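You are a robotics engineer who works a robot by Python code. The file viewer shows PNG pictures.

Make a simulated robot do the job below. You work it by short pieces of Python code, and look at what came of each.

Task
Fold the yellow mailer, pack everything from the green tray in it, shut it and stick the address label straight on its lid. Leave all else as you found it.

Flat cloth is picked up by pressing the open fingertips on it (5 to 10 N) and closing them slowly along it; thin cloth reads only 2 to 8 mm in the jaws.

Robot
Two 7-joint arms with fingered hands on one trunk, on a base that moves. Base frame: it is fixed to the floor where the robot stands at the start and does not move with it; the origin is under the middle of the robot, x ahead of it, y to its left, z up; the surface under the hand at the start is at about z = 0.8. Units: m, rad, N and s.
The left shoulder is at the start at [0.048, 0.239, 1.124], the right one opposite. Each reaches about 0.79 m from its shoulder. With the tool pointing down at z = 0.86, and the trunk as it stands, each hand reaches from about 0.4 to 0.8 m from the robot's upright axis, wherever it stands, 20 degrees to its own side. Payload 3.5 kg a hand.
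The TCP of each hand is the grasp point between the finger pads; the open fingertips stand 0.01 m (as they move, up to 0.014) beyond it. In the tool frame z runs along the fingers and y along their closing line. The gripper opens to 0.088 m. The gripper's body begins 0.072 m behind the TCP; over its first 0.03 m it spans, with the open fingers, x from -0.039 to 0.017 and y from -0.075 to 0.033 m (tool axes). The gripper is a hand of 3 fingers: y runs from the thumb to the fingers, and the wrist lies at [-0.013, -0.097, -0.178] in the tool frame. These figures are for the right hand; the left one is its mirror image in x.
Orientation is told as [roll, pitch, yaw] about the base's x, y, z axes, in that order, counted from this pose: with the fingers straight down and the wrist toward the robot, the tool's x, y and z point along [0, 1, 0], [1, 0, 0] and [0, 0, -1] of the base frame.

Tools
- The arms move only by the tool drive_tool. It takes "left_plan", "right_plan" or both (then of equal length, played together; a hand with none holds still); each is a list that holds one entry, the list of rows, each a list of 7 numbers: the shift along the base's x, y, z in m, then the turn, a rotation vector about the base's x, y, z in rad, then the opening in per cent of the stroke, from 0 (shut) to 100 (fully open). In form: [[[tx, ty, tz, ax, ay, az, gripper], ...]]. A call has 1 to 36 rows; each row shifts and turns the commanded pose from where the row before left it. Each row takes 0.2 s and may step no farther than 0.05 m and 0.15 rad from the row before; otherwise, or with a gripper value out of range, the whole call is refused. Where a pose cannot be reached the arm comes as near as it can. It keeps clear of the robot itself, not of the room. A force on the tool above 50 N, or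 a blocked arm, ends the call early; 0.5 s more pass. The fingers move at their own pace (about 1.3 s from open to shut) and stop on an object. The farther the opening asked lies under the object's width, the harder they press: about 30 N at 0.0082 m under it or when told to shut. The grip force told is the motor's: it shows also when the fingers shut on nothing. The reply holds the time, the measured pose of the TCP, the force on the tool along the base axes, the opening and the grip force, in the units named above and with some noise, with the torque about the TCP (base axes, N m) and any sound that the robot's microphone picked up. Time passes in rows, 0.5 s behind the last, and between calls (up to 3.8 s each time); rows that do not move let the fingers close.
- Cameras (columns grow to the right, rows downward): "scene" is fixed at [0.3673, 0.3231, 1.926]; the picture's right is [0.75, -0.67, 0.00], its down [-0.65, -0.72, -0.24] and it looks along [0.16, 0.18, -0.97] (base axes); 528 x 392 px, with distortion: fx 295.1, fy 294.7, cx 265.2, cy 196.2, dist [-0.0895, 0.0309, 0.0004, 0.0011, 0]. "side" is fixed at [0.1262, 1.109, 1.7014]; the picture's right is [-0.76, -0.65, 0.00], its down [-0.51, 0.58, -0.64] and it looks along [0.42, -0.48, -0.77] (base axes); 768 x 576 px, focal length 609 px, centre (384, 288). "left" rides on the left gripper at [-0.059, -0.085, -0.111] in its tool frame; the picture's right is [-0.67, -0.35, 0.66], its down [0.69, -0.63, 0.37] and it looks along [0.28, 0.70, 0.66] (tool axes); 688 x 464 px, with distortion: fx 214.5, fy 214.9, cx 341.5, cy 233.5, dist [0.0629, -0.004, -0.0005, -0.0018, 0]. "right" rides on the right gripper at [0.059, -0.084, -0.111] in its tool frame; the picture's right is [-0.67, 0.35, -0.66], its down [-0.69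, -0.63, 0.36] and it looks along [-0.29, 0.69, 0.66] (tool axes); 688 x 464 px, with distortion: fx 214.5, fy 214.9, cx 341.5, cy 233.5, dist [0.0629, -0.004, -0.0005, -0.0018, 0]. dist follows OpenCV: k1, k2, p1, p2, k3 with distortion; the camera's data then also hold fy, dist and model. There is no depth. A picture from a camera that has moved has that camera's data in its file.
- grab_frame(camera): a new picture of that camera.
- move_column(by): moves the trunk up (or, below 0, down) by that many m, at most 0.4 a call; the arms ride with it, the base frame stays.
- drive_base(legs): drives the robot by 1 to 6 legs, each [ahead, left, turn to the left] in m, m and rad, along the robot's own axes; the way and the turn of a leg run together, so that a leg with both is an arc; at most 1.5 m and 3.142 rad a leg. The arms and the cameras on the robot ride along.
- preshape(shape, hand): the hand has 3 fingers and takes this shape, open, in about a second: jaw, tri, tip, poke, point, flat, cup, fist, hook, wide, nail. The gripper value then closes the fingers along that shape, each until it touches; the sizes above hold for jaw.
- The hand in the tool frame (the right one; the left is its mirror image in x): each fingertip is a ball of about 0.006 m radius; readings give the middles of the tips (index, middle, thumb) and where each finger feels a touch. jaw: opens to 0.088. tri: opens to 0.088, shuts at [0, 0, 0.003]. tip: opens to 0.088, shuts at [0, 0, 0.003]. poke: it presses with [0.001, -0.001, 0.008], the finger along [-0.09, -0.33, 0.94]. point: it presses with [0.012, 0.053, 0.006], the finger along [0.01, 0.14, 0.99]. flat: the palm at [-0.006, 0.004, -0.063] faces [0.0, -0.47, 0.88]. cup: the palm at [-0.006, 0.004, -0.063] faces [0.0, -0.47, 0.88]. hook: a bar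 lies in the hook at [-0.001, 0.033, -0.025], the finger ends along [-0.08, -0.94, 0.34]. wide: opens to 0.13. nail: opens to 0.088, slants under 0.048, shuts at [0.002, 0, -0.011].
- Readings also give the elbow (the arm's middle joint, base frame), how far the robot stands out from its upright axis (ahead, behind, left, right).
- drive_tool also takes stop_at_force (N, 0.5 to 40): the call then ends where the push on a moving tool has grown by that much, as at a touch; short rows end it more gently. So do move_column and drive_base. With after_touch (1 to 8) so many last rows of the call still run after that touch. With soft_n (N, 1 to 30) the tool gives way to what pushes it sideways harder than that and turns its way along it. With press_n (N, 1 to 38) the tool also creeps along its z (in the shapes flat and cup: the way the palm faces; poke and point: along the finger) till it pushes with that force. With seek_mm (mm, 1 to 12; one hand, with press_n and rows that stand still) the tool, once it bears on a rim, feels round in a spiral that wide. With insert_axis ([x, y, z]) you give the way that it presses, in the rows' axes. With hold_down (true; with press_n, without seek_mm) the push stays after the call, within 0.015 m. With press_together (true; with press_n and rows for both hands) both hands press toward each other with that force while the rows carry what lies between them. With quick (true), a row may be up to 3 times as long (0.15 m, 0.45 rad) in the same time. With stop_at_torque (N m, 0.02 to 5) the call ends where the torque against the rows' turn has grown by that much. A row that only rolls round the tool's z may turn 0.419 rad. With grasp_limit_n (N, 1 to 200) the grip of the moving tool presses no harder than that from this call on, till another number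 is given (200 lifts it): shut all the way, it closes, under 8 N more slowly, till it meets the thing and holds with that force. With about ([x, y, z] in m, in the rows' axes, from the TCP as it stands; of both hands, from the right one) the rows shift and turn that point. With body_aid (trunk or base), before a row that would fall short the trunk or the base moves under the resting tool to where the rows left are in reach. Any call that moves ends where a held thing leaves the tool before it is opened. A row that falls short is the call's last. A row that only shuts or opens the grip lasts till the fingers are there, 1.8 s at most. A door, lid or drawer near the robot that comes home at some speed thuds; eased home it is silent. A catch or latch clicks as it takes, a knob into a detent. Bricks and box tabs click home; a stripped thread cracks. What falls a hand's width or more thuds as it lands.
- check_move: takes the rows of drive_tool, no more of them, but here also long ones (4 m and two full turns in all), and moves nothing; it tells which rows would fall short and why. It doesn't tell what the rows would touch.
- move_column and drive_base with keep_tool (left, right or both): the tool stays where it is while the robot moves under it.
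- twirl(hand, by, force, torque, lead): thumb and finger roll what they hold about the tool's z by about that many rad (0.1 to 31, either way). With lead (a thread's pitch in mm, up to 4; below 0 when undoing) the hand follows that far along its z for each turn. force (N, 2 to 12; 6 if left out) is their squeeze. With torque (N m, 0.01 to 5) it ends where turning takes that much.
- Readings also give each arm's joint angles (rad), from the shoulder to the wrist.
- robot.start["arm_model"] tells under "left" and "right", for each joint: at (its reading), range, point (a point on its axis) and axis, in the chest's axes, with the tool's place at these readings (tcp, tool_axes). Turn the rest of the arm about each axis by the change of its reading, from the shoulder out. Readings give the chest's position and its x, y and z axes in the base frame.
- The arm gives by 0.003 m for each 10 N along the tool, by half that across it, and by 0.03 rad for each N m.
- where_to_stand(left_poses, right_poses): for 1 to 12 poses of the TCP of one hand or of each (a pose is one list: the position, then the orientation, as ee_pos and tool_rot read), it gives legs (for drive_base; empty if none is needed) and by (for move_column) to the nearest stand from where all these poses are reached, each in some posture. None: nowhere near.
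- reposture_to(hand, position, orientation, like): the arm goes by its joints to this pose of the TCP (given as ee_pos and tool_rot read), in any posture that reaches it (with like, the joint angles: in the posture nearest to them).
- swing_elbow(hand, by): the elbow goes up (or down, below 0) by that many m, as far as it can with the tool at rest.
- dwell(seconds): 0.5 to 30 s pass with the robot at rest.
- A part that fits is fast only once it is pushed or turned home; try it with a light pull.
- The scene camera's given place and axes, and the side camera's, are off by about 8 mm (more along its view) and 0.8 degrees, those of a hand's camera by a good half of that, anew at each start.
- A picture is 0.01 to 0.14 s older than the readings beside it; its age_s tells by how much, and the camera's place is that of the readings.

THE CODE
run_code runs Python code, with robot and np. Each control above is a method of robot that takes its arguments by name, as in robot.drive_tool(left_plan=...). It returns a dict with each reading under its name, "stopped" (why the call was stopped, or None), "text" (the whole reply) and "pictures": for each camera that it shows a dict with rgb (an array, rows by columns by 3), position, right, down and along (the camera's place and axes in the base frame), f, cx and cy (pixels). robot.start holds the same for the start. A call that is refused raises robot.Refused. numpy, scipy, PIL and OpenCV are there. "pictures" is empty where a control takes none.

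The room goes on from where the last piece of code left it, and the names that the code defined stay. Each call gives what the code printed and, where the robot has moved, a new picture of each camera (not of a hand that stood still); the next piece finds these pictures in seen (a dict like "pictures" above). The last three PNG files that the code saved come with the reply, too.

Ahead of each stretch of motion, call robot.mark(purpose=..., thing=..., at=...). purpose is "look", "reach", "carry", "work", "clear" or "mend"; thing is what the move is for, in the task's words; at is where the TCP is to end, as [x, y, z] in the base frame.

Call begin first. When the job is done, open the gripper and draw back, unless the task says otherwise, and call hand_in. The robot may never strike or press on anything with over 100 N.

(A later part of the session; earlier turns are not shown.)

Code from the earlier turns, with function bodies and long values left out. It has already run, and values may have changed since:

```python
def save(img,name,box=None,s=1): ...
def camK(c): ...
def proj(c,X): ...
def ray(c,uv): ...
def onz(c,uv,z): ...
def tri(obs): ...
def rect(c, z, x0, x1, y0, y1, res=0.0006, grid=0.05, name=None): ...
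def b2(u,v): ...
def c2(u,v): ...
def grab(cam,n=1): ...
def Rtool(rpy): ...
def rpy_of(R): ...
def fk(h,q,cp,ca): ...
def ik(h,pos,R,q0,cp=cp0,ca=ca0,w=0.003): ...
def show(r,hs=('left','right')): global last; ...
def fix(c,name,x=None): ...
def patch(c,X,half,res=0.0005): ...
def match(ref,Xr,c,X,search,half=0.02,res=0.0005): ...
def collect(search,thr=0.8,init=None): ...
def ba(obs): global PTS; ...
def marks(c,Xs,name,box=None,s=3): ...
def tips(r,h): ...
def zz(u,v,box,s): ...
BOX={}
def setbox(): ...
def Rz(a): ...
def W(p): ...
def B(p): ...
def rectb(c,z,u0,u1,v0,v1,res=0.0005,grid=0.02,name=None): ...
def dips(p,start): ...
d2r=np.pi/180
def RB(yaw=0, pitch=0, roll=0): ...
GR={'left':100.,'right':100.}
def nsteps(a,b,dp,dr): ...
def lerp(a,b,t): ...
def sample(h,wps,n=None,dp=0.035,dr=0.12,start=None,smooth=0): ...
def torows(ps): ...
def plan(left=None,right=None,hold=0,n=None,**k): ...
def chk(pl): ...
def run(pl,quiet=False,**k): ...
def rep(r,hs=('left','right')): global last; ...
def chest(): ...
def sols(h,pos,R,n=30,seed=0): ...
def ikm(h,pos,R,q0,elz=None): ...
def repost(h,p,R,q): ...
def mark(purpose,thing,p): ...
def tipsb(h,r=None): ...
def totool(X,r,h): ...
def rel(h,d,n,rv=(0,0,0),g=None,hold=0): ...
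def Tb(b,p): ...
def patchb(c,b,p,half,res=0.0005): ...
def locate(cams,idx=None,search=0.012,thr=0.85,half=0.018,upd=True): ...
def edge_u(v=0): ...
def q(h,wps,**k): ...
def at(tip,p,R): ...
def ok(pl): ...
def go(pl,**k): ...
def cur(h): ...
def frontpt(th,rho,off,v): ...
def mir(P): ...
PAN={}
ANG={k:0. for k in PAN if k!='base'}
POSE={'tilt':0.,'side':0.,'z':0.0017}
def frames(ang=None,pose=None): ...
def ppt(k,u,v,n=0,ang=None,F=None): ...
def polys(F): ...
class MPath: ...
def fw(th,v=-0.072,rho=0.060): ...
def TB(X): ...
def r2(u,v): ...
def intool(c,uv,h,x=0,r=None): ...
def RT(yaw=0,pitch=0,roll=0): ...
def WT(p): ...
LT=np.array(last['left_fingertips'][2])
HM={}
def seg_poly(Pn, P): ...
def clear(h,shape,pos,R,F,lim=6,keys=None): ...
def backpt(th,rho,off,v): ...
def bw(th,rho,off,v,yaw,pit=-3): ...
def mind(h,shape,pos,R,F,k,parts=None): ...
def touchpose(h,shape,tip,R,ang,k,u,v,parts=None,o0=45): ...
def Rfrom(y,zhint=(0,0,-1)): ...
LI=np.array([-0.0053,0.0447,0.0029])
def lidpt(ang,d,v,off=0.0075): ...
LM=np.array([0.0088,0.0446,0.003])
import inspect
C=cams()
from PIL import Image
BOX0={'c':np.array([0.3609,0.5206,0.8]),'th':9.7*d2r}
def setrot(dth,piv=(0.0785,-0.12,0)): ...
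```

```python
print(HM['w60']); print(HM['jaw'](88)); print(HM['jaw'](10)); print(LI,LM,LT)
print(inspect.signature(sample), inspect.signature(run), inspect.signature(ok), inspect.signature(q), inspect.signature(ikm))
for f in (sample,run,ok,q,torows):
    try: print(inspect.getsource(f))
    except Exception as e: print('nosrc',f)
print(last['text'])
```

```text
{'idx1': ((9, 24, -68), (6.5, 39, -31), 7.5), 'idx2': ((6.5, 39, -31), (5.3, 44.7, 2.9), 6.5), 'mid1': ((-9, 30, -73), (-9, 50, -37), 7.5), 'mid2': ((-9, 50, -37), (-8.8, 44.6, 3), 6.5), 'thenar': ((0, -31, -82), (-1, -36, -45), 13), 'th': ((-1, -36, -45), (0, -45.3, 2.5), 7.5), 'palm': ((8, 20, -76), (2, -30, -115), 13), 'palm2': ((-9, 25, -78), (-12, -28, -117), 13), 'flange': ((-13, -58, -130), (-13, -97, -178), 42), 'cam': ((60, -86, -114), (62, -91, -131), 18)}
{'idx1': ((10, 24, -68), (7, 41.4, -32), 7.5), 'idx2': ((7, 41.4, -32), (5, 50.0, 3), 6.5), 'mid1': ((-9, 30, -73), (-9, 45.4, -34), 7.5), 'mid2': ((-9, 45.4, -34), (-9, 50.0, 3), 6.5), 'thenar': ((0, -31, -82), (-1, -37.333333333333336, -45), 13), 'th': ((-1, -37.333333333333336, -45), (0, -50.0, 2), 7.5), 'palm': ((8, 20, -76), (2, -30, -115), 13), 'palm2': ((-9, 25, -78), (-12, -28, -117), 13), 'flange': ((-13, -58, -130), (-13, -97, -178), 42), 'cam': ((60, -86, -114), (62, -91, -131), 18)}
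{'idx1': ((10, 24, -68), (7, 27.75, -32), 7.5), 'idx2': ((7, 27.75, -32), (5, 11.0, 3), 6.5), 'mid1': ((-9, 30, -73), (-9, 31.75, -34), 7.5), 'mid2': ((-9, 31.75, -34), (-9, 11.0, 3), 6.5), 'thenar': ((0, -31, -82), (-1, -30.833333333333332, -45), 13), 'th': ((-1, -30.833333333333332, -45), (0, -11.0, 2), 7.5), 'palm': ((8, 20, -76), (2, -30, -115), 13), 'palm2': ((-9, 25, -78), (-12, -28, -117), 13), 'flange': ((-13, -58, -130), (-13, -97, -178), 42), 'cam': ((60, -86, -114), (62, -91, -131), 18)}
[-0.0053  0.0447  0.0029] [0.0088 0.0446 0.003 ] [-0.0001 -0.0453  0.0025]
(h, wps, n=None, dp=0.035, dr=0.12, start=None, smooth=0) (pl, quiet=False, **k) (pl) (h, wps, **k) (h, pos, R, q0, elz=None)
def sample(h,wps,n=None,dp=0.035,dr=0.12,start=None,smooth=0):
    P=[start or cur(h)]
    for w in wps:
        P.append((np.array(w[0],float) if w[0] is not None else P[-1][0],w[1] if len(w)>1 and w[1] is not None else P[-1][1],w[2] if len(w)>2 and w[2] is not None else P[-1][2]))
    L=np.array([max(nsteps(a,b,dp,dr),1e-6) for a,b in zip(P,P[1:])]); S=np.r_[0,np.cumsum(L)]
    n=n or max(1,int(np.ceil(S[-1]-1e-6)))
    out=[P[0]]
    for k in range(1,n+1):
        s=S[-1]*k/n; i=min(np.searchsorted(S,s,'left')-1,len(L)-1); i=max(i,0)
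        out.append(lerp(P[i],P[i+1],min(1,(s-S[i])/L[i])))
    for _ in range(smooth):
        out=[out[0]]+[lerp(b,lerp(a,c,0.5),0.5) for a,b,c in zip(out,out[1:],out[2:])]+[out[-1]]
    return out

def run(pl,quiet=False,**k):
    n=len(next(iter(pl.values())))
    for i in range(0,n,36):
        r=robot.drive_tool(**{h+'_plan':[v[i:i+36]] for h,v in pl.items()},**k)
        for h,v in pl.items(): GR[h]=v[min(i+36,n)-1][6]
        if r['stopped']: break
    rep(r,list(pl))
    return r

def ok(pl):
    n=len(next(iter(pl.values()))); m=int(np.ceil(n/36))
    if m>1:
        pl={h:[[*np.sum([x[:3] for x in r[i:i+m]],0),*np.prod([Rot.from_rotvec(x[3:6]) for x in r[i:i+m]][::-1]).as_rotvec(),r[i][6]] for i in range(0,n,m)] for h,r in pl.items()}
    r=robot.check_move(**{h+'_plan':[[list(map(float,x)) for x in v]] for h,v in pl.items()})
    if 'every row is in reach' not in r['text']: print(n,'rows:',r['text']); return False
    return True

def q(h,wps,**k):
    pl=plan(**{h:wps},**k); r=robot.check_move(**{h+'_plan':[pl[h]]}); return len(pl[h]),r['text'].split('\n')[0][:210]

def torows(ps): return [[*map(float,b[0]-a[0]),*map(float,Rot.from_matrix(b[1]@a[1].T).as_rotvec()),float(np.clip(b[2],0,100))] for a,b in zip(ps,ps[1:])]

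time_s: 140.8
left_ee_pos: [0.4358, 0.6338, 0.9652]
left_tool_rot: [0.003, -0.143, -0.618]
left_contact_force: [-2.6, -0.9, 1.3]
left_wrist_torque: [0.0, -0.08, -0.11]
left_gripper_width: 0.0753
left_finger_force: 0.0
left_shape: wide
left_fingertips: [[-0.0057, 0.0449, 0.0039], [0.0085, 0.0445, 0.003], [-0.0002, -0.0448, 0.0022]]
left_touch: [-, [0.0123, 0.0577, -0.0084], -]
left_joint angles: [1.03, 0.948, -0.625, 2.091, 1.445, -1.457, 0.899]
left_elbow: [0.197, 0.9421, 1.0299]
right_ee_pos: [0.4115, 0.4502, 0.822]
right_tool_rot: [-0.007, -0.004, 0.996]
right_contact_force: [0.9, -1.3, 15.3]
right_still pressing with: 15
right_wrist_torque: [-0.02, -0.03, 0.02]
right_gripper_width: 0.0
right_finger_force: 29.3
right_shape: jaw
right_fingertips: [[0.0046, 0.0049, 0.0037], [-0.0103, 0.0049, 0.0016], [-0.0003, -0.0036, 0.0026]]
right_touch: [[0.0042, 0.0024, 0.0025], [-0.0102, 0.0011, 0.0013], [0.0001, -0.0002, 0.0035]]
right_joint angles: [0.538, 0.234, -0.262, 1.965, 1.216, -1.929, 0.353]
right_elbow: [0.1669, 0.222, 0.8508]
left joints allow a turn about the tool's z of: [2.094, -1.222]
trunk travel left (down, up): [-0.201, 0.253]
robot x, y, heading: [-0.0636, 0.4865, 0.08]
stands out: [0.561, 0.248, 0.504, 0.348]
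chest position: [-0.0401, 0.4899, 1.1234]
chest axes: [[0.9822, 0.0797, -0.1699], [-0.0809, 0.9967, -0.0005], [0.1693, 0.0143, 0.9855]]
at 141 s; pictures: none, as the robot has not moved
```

```python
HM['w100']=dict(HM['w60']); HM['w100'].update(idx1=((9,24,-68),(6.5,53,-41),7.5),idx2=((6.5,53,-41),(5,70.5,-11.7),6.5),mid1=((-9,30,-73),(-9,60,-46),7.5),mid2=((-9,60,-46),(-9,70.5,-11.7),6.5),thenar=((0,-31,-82),(-1,-50,-52),13),th=((-1,-50,-52),(0,-70.5,-11.7),7.5))
ANG['beR']=123.3
B1=dict(c=BOX['c'].copy(),th=BOX['th'])
piv=W([0.015,-0.0783,0]); dR=Rz(11*d2r)
p,R,g=cur('right'); wr=[(piv+Rz(a*d2r)@(p-piv),Rz(a*d2r)@R,0) for a in (3.7,7.4,11)]
pl0=cur('left')[0]
w1=(pl0+np.array([-0.04,0.035,0.0]),RB(-42,-10),68)
BOX['c']=piv+dR@(BOX['c']-piv); BOX['th']+=11*d2r
print([ (v,round(edge_u(v/1000)*1000)) for v in (430,275,123,0,-123,-275)])
WF=np.array([0.002,0.0705,-0.0117])
Rl=RB(-90,-25)
w2=(at(WF,[-0.055,0.255,0.105],RB(-80,-22)),RB(-80,-22),95)
w3=(at(WF,[-0.058,0.300,0.030],Rl),Rl,100)
pl=plan(left=[w1,w2,w3],right=wr,smooth=2)
print(len(pl['left']),ok(pl))
F=frames()
for s in sample('left',[w1,w2,w3],smooth=2): print((B(s[0])*1000).round(),[x for x in clear('left','w100' if s[2]>80 else 'w60',s[0],s[1],F,10)])
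print(TB(w3[0]+w3[1]@np.array([0,-0.0705,-0.0117])))
print(q('left',[w1,w2,w3,(at(WF,[-0.058,0.29,-0.016],Rl),Rl,100),(at(WF,[-0.058,0.25,-0.016],Rl),Rl,100),(at(WF,[-0.02,0.131,0.128],Rl),Rl,100),(at(WF,[-0.02,0.066,0.083],Rl),Rl,100),(W([-0.02,0.12,0.022]),RB(-90,0),10)],dp=0.05))
B2=dict(c=BOX['c'].copy(),th=BOX['th'])
```

```text
[(430, -22), (275, -34), (123, -46), (0, -55), (-123, -65), (-275, -77)]
11 True
[ 83.  87. 165.] ['idx1-lid -3+', 'idx2-lid -7-', 'mid1-lid -9+', 'mid1-tuck -7+', 'mid2-lid 2-', 'mid2-tuck 9-', 'palm2-tuck 7+']
[ 62. 114. 162.] ['idx2-lid 5+', 'mid1-lid 4+', 'mid2-lid -6+']
[ 42. 141. 155.] []
[ 25. 168. 144.] []
[  7. 195. 130.] []
[-10. 222. 116.] []
[-27. 249. 102.] []
[-43. 276.  87.] []
[-56. 301.  70.] []
[-62. 323.  47.] []
[-62. 342.  19.] ['th-table -5']
[-60. 359. -10.] ['thenar-table 4', 'th-table -36']
[-0.2145  0.429  -0.0296]
(19, 'every row is in reach')
at 141 s; pictures: scene, side
```

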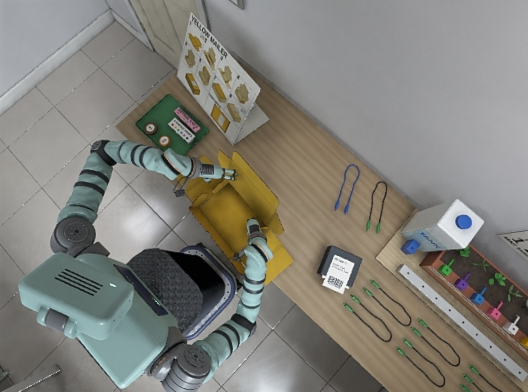

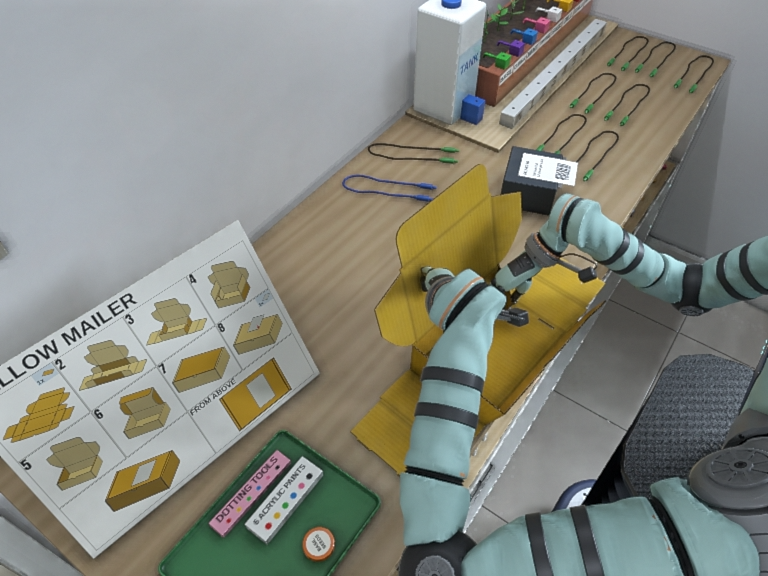

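```python
mark('mend','yellow mailer (turn it back so that its left side overhangs the table)',wr[-1][0])
r=go(pl)
C=cams()
fit(C,['front','back','lid','feL','beL','duR','duL'],rads=(0.010,0.006,0.004,0.003))
print([ (v,round(edge_u(v/1000)*1000)) for v in (430,275,123,0,-123,-275)])
views(C,(0,1,2))
```

```text
t 143.5 stopped None ["left joints allow a turn about the tool's z of: [3.142, -1.222]", "right joints allow a turn about the tool's z of: [1.222, -4.363]"]
  left uvz [-59.4 359.6  -9.4] y/p/r [-90.  -25.6  -0.1] F [-0.2  0.3 -0.7] w 0.1293 g 0.0 
  right uvz [ 29.4 -87.5  20.6] y/p/r [58.   0.1 -0.5] F [ 1.1 -4.9 16.9] w 0.0 g 30.5 [('right_touch', [[0.0057, 0.0023, 0.0035], [-0.0095, -0.0012, 0.0016], [0.0013, -0.0019, 0.0025]])]
fit n [324, 338, 197, 69] med 1.09 x=373.8(+4.4,±0.2) y=536.2(+2.0,±0.2) th=6.2(-3.6,±0.1) front=71.0(+1.7,±0.4) back=93.9(+1.3,±0.3) lid=-16.8(+0.6,±0.4) feL=78.5(-8.2,±0.6) beL=93.1(+1.2,±0.7) duR=-3.6(-19.2,±0.8) duL=-5.8(-6.0,±0.8)
[(430, -54), (275, -56), (123, -58), (0, -60), (-123, -62), (-275, -64)]
at 144 s; pictures: scene, right, left, side, a.png, b.png, c.png
```

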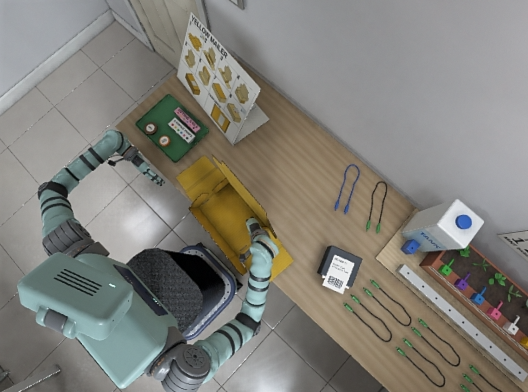

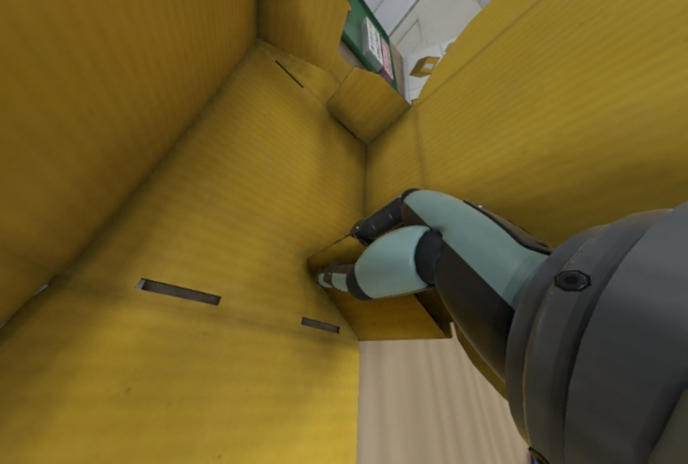

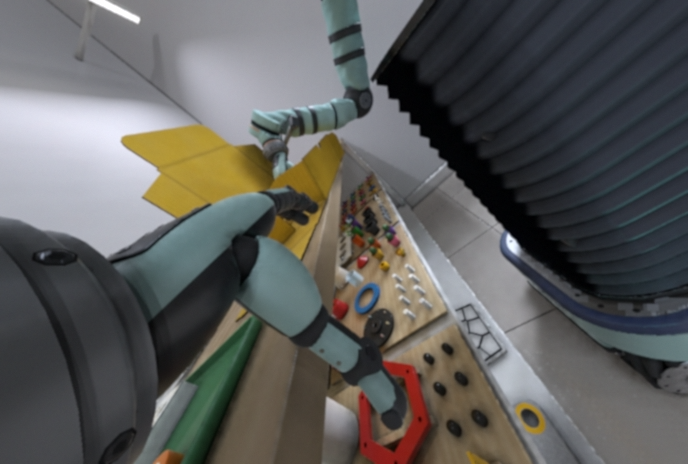

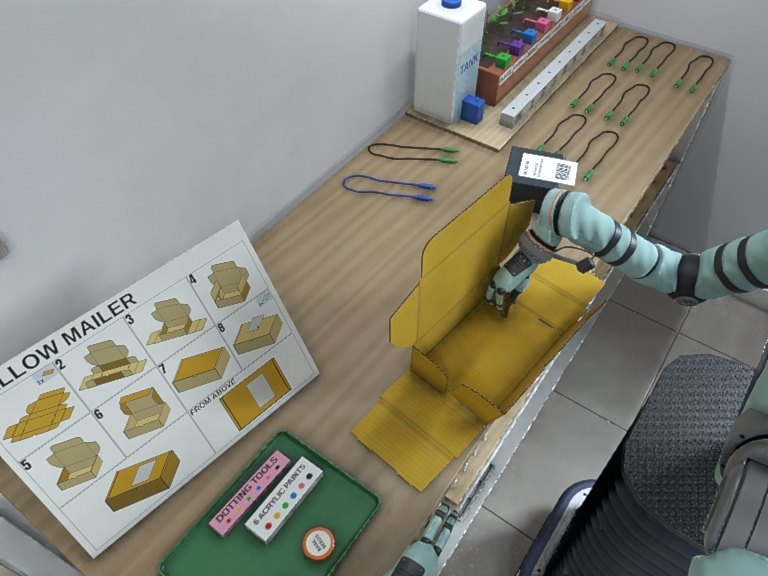

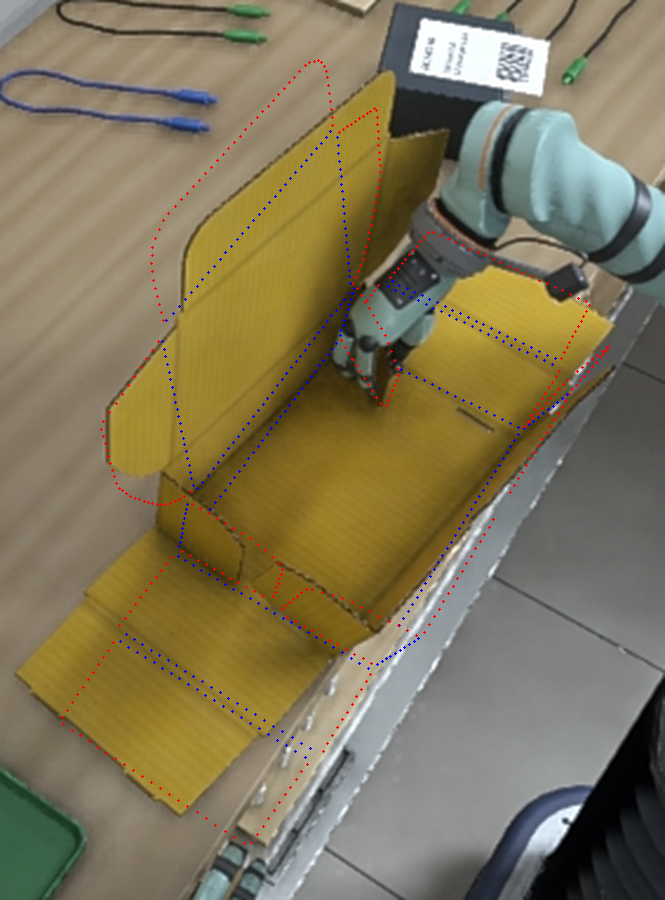

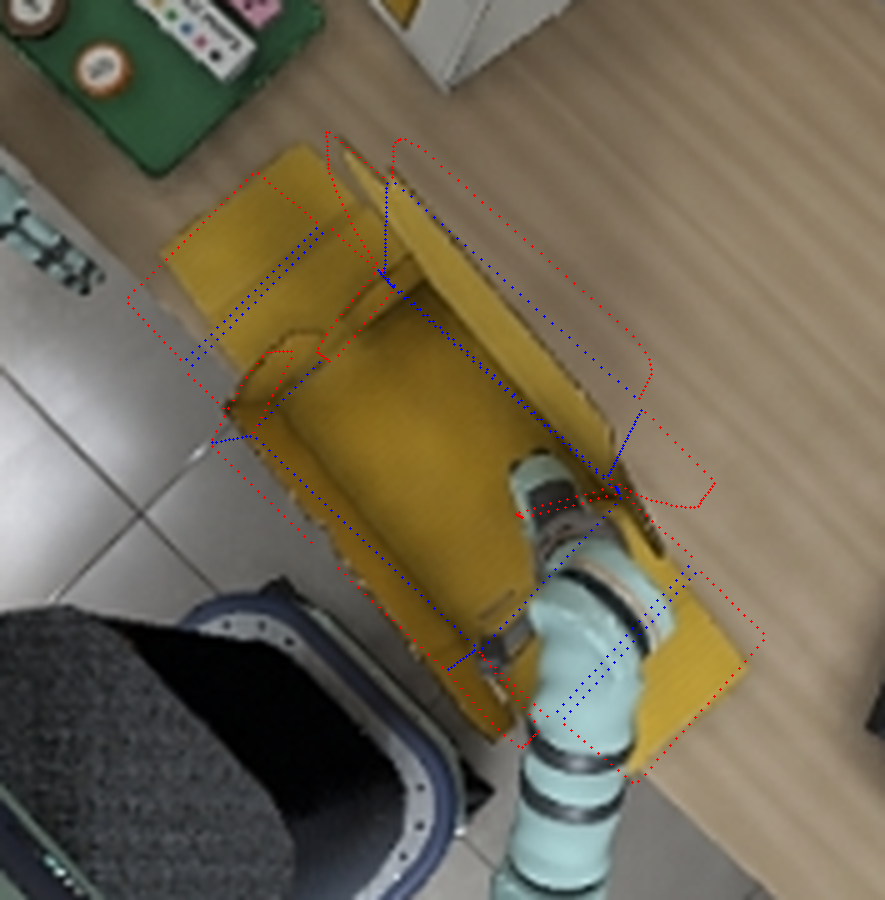

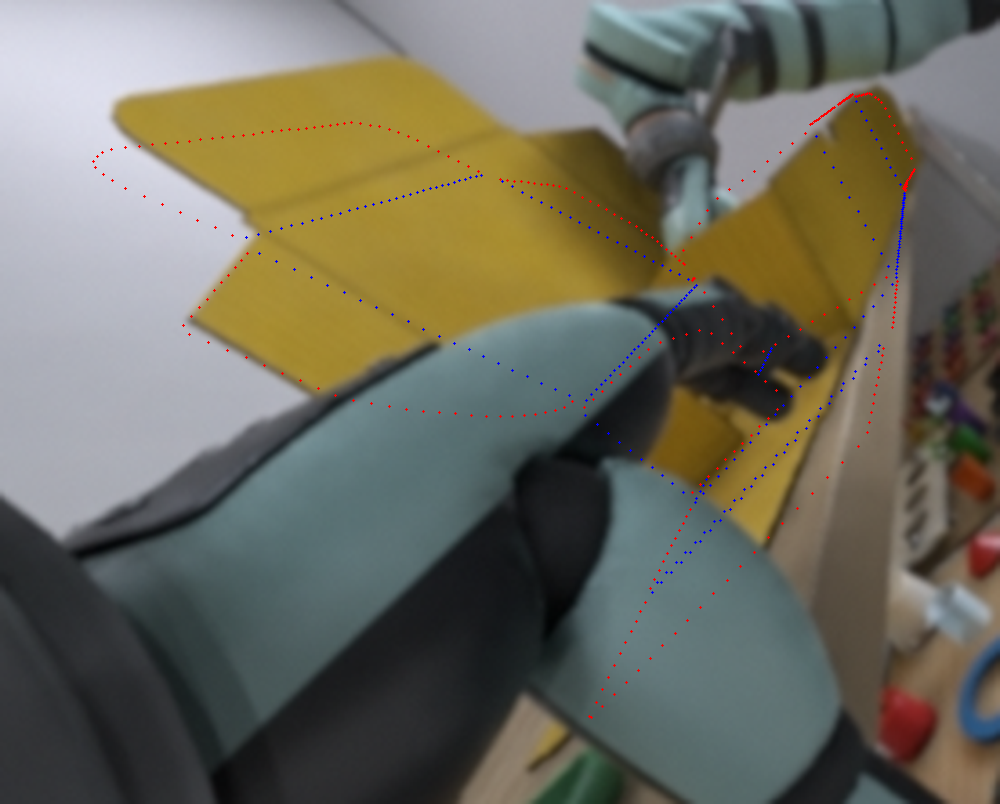

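```python
BOX['c']=B1['c'].copy(); BOX['th']=B1['th']
ANG.update(front=69.3,back=92.7,lid=-3,feL=86.7,beL=90,duR=15,duL=0)
fit(C,['front','back','lid','feL','beL','duR','duL','beR'],rads=(0.010,0.006,0.004,0.003))
print([ (v,round(edge_u(v/1000)*1000)) for v in (430,275,123,0,-123,-275)])
rep(last)
views(C,(0,2,3))
```

```text
fit n [645, 600, 326, 213] med 0.71 x=384.6(+0.4,±0.1) y=538.0(-0.3,±0.1) th=-1.0(+0.1,±0.0) front=69.2(-0.1,±0.2) back=92.8(+0.1,±0.2) lid=-3.7(-0.7,±0.2) feL=83.9(-2.8,±0.4) beL=89.0(-1.0,±0.5) duR=11.7(-3.3,±0.5) duL=-0.4(-0.4,±0.3) beR=125.8(+2.5,±0.4)
[(430, -120), (275, -102), (123, -85), (0, -71), (-123, -57), (-275, -40)]
t 143.5 stopped None ["left joints allow a turn about the tool's z of: [3.142, -1.222]", "right joints allow a turn about the tool's z of: [1.222, -4.363]"]
  left uvz [-141.4  337.9   -9.4] y/p/r [-79.1 -25.6  -0.1] F [-0.3  0.3 -0.7] w 0.1293 g 0.0 
  right uvz [ 30.3 -84.3  20.6] y/p/r [68.9  0.1 -0.5] F [ 2.  -4.6 16.9] w 0.0 g 30.5 [('right_touch', [[0.0057, 0.0023, 0.0035], [-0.0095, -0.0012, 0.0016], [0.0013, -0.0019, 0.0025]])]
at 144 s; pictures: a.png, b.png, c.png
```

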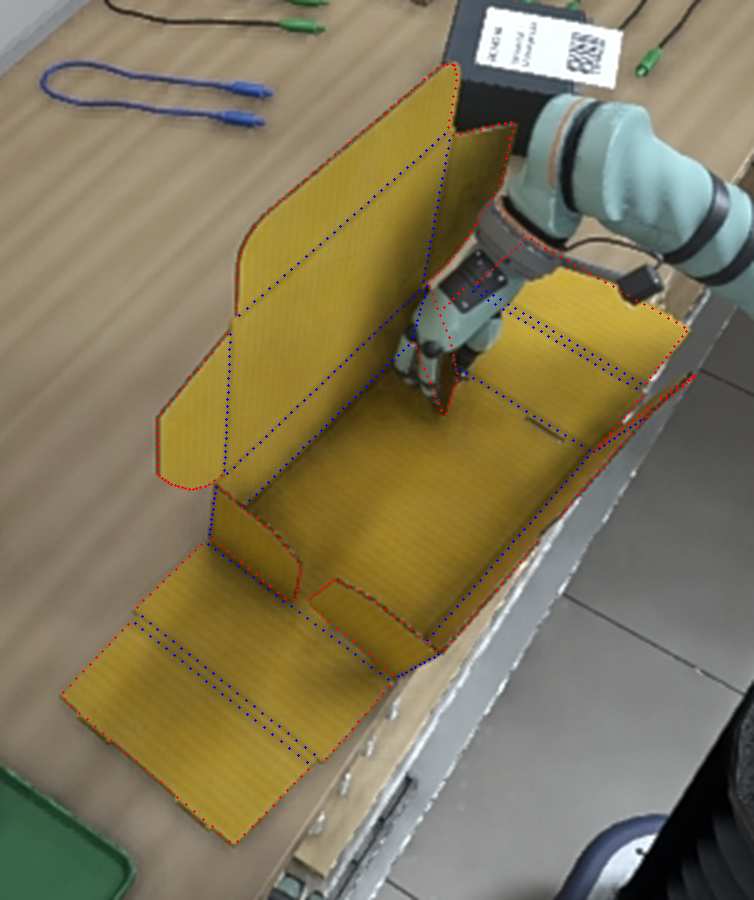

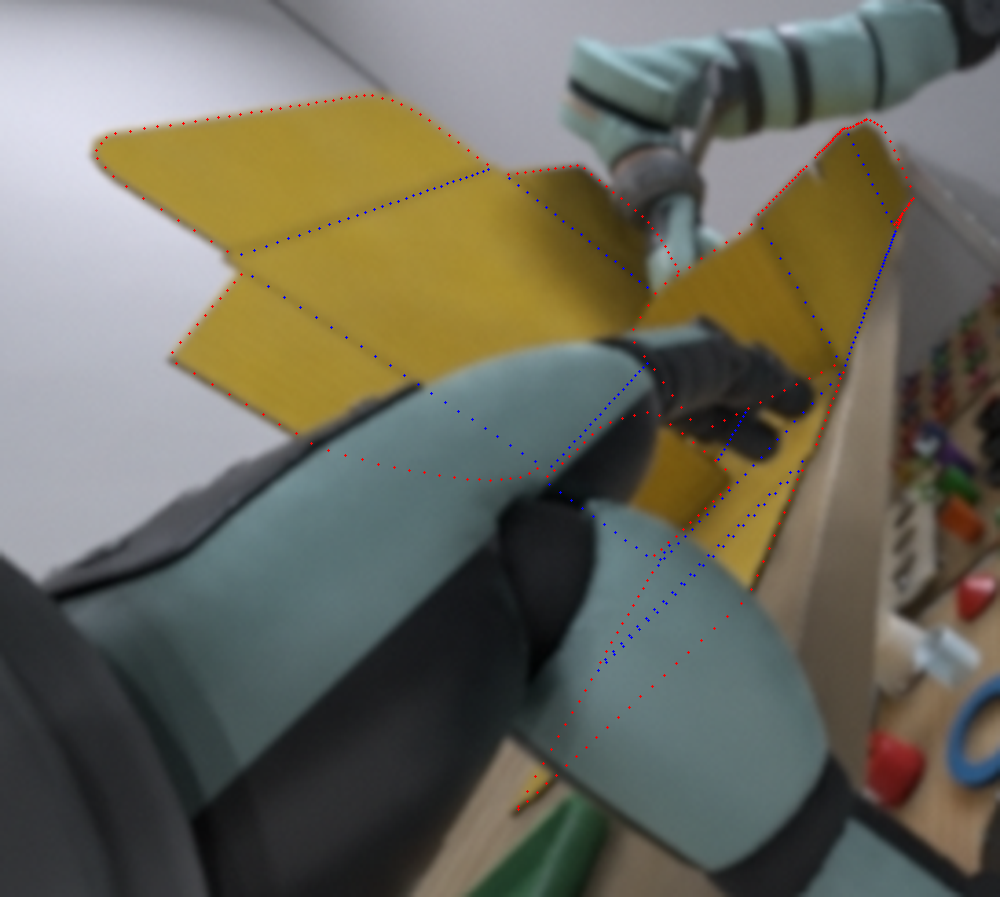

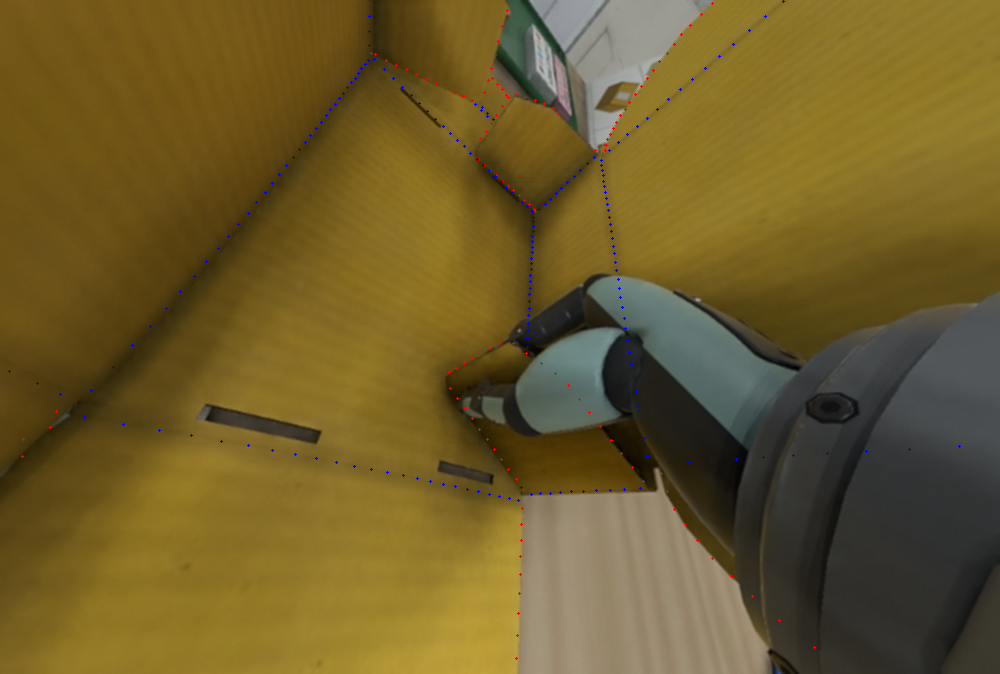

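```python
F=frames()
Ra=RB(-84,12); 
wa=[(at(WF,[-0.10,0.20,0.100],RB(-81,-8)),RB(-81,-8),85),(at(LI,[-0.062,0.105,0.102],RB(-83,6)),RB(-83,6),65),(at(LI,[-0.060,0.088,0.070],Ra),Ra,60),(at(LI,[-0.066,0.088,0.012],Ra),Ra,60)]
piv=W([0.0785,-0.12,0]); p0=at(LI,[-0.078,0.088,0.011],Ra)
wb=[(p0,Ra,60)]+[(piv+Rz(a*d2r)@(p0-piv),Rz(a*d2r*0.5)@Ra,60) for a in (3.5,7,10.3)]
for s in sample('left',wa,smooth=1): print((B(s[0])*1000).round(),round(s[2]),[x for x in clear('left','w100' if s[2]>80 else 'w60',s[0],s[1],F,12)])
print(clear('left','w60',p0,Ra,F,12))
print(q('left',wa+wb))
```

```text
[-141.  338.   -9.] 100 ['thenar-table 4', 'th-table -36']
[-133.  317.   16.] 96 ['th-table -4']
[-125.  297.   42.] 91 []
[-116.  275.   65.] 87 []
[-105.  249.   81.] 82 []
[-92. 220.  91.] 77 []
[-79. 189.  99.] 72 []
[-68. 161. 101.] 67 ['idx2-feL 9+', 'mid2-feL 6+']
[-62. 141.  86.] 62 []
[-62. 133.  58.] 60 []
[-65. 131.  24.] 60 ['idx2-base 3+', 'idx2-front 9+', 'idx2-table 7', 'mid2-base 3+', 'mid2-table 6']
['idx1-front 8+', 'idx2-base 2+', 'idx2-front -3+', 'idx2-table 6', 'mid2-base 2+', 'mid2-front 11+', 'mid2-table 5']
(12, 'every row is in reach')
at 144 s; pictures: scene, side
```

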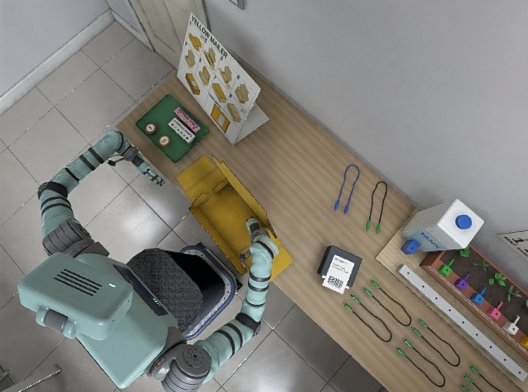

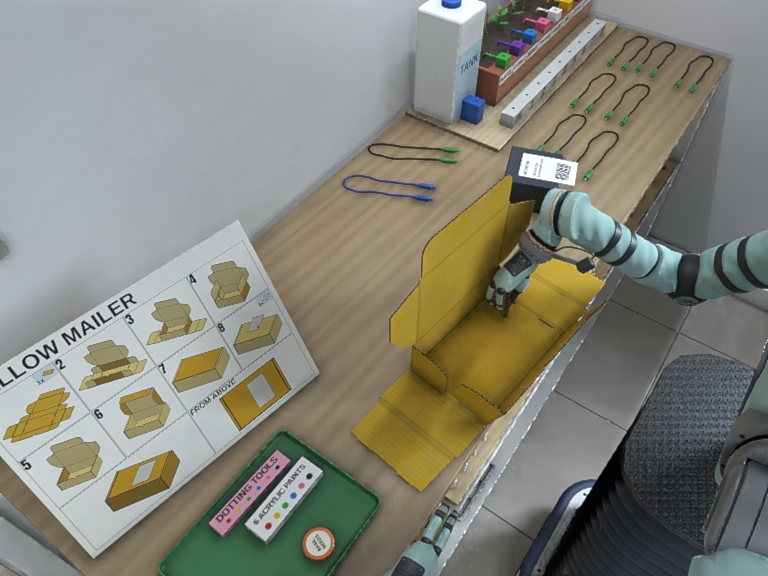

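```python
wa=[(at(WF,[-0.10,0.20,0.108],RB(-81,-8)),RB(-81,-8),85),(at(LI,[-0.062,0.103,0.112],RB(-83,6)),RB(-83,6),65),(at(LI,[-0.060,0.088,0.070],Ra),Ra,60),(at(LI,[-0.066,0.088,0.013],Ra),Ra,60)]
p0=at(LI,[-0.078,0.088,0.013],Ra)
wb=[(p0,Ra,60)]+[(piv+Rz(a*d2r)@(p0-piv),Rz(a*d2r*0.3)@Ra,60) for a in (3.5,7,10.5)]
pa=sample('left',wa,smooth=1,dp=0.032); pb=sample('left',wb,dp=0.012,start=pa[-1])
mark('mend','yellow mailer (turn it back so that its left side overhangs the table)',wb[-1][0])
r=go({'left':torows(pa+pb[1:])})
rep(r,['right'])
B1=dict(c=BOX['c'].copy(),th=BOX['th'])
def turned(B1,a,pv=(0.0785,-0.12,0)):
    BOX['c']=B1['c'].copy(); BOX['th']=B1['th']; P=W(pv); BOX['th']=B1['th']+a*d2r; BOX['c']=P-Rz(BOX['th'])@np.array(pv)
turned(B1,10)
C=cams(); views(C,(0,1,2))
```

```text
t 147.6 stopped None ["left joints allow a turn about the tool's z of: [4.538, -2.094]"]
  left uvz [-119.9   99.1   25.9] y/p/r [-80.7  12.2   0.3] F [1.4 0.1 2.3] w 0.0739 g 0.1 [('left_touch', [[-0.0077, 0.0523, 0.0063], None, None])]
t 147.6 stopped None ["left joints allow a turn about the tool's z of: [4.538, -2.094]"]
  right uvz [ 28.  -82.3  20.3] y/p/r [69.2 -0.1 -0.2] F [-2.5  1.2 15.4] w 0.0 g 29.9 [('right_touch', [[0.0062, 0.0035, 0.0034], [-0.01, -0.0015, 0.0009], [0.0008, -0.0006, 0.0024]])]
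at 148 s; pictures: scene, left, side, a.png, b.png, c.png
```

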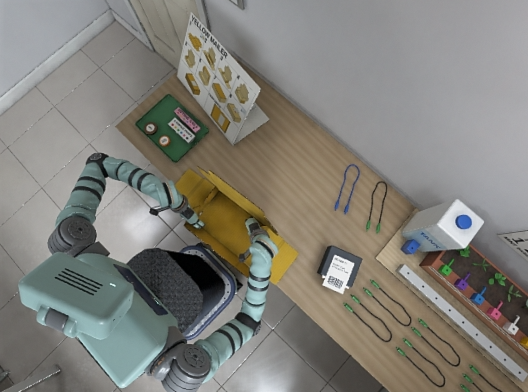

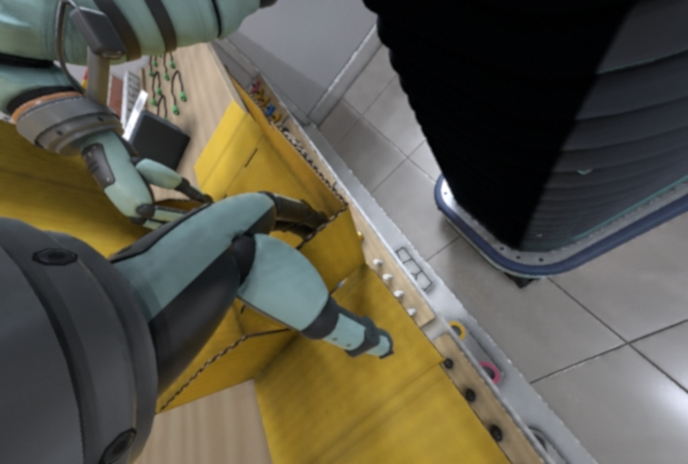

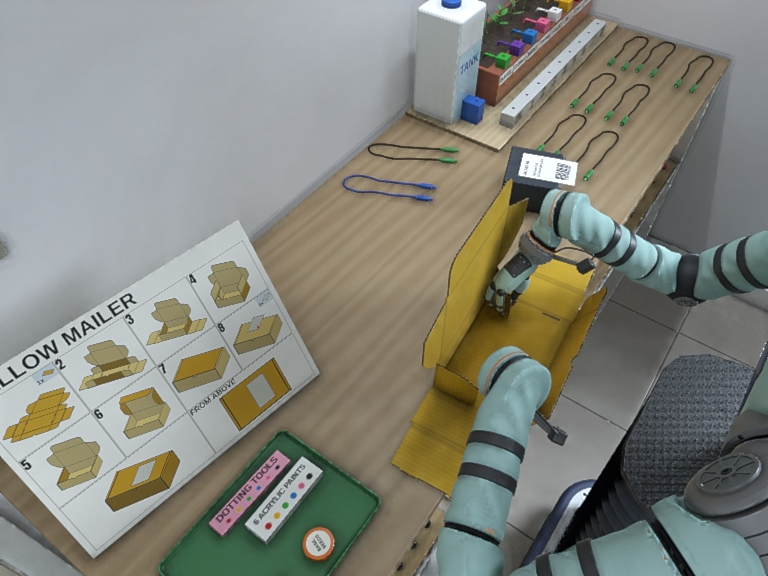

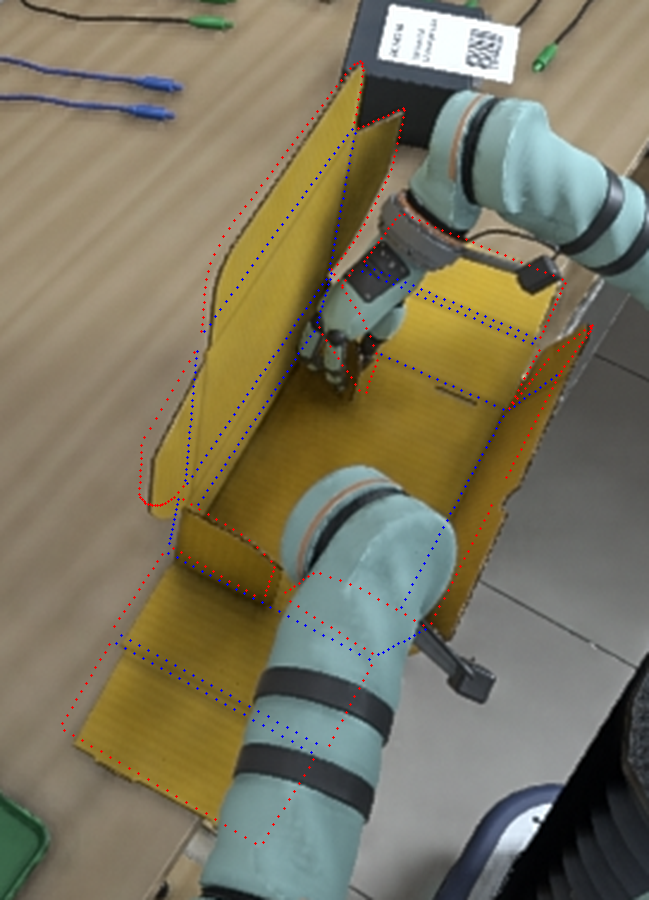

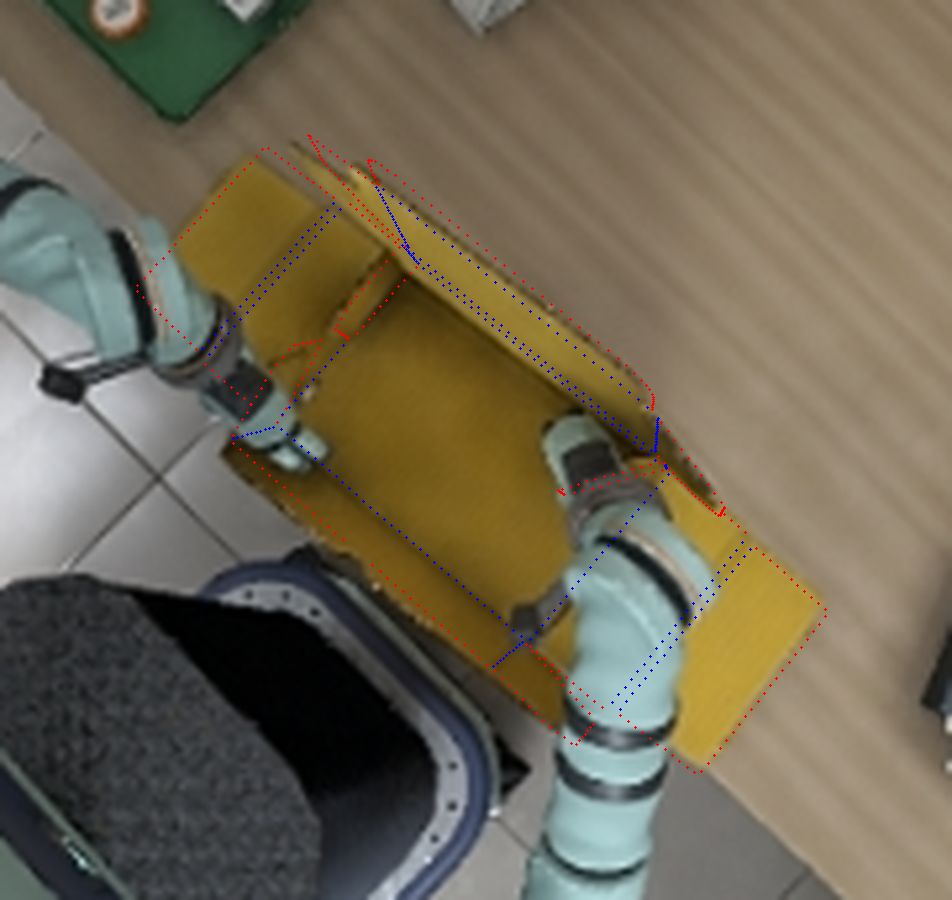

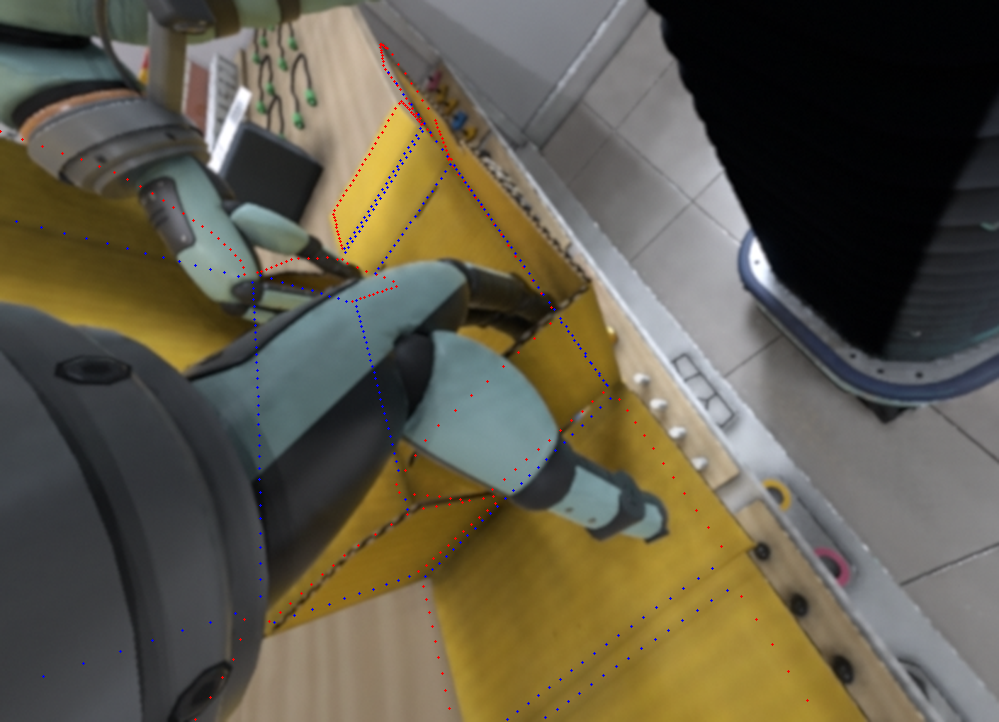

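```python
turned(B1,11.3); ANG.update(front=62,beR=140)
fit(C,['front','back','lid','feL','beL','duR','duL','beR'],rads=(0.008,0.005,0.004,0.003))
print([ (v,round(edge_u(v/1000)*1000)) for v in (430,275,123,0,-123,-275)])
rep(last)
views(C,(0,2,3))
```

```text
fit n [530, 540, 249, 199] med 0.78 x=361.6(-0.7,±0.1) y=525.4(+4.7,±0.1) th=11.1(+0.8,±0.0) front=63.2(+1.2,±0.2) back=92.9(+0.1,±0.1) lid=-3.2(+0.5,±0.2) feL=88.8(+4.9,±0.5) beL=89.7(+0.7,±0.2) duR=13.3(+1.6,±0.4) duL=0.0(+0.4,±0.4) beR=134.1(-5.9,±0.3)
[(430, -4), (275, -20), (123, -35), (0, -47), (-123, -59), (-275, -74)]
t 147.6 stopped None ["left joints allow a turn about the tool's z of: [4.538, -2.094]"]
  left uvz [-71.4 130.   25.9] y/p/r [-92.9  12.2   0.3] F [ 1.4 -0.2  2.3] w 0.0739 g 0.1 [('left_touch', [[-0.0077, 0.0523, 0.0063], None, None])]
  right uvz [ 35.1 -78.4  20.3] y/p/r [57.1 -0.1 -0.2] F [-2.2  1.7 15.4] w 0.0 g 29.9 [('right_touch', [[0.0062, 0.0035, 0.0034], [-0.01, -0.0015, 0.0009], [0.0008, -0.0006, 0.0024]])]
at 148 s; pictures: a.png, b.png, c.png
```

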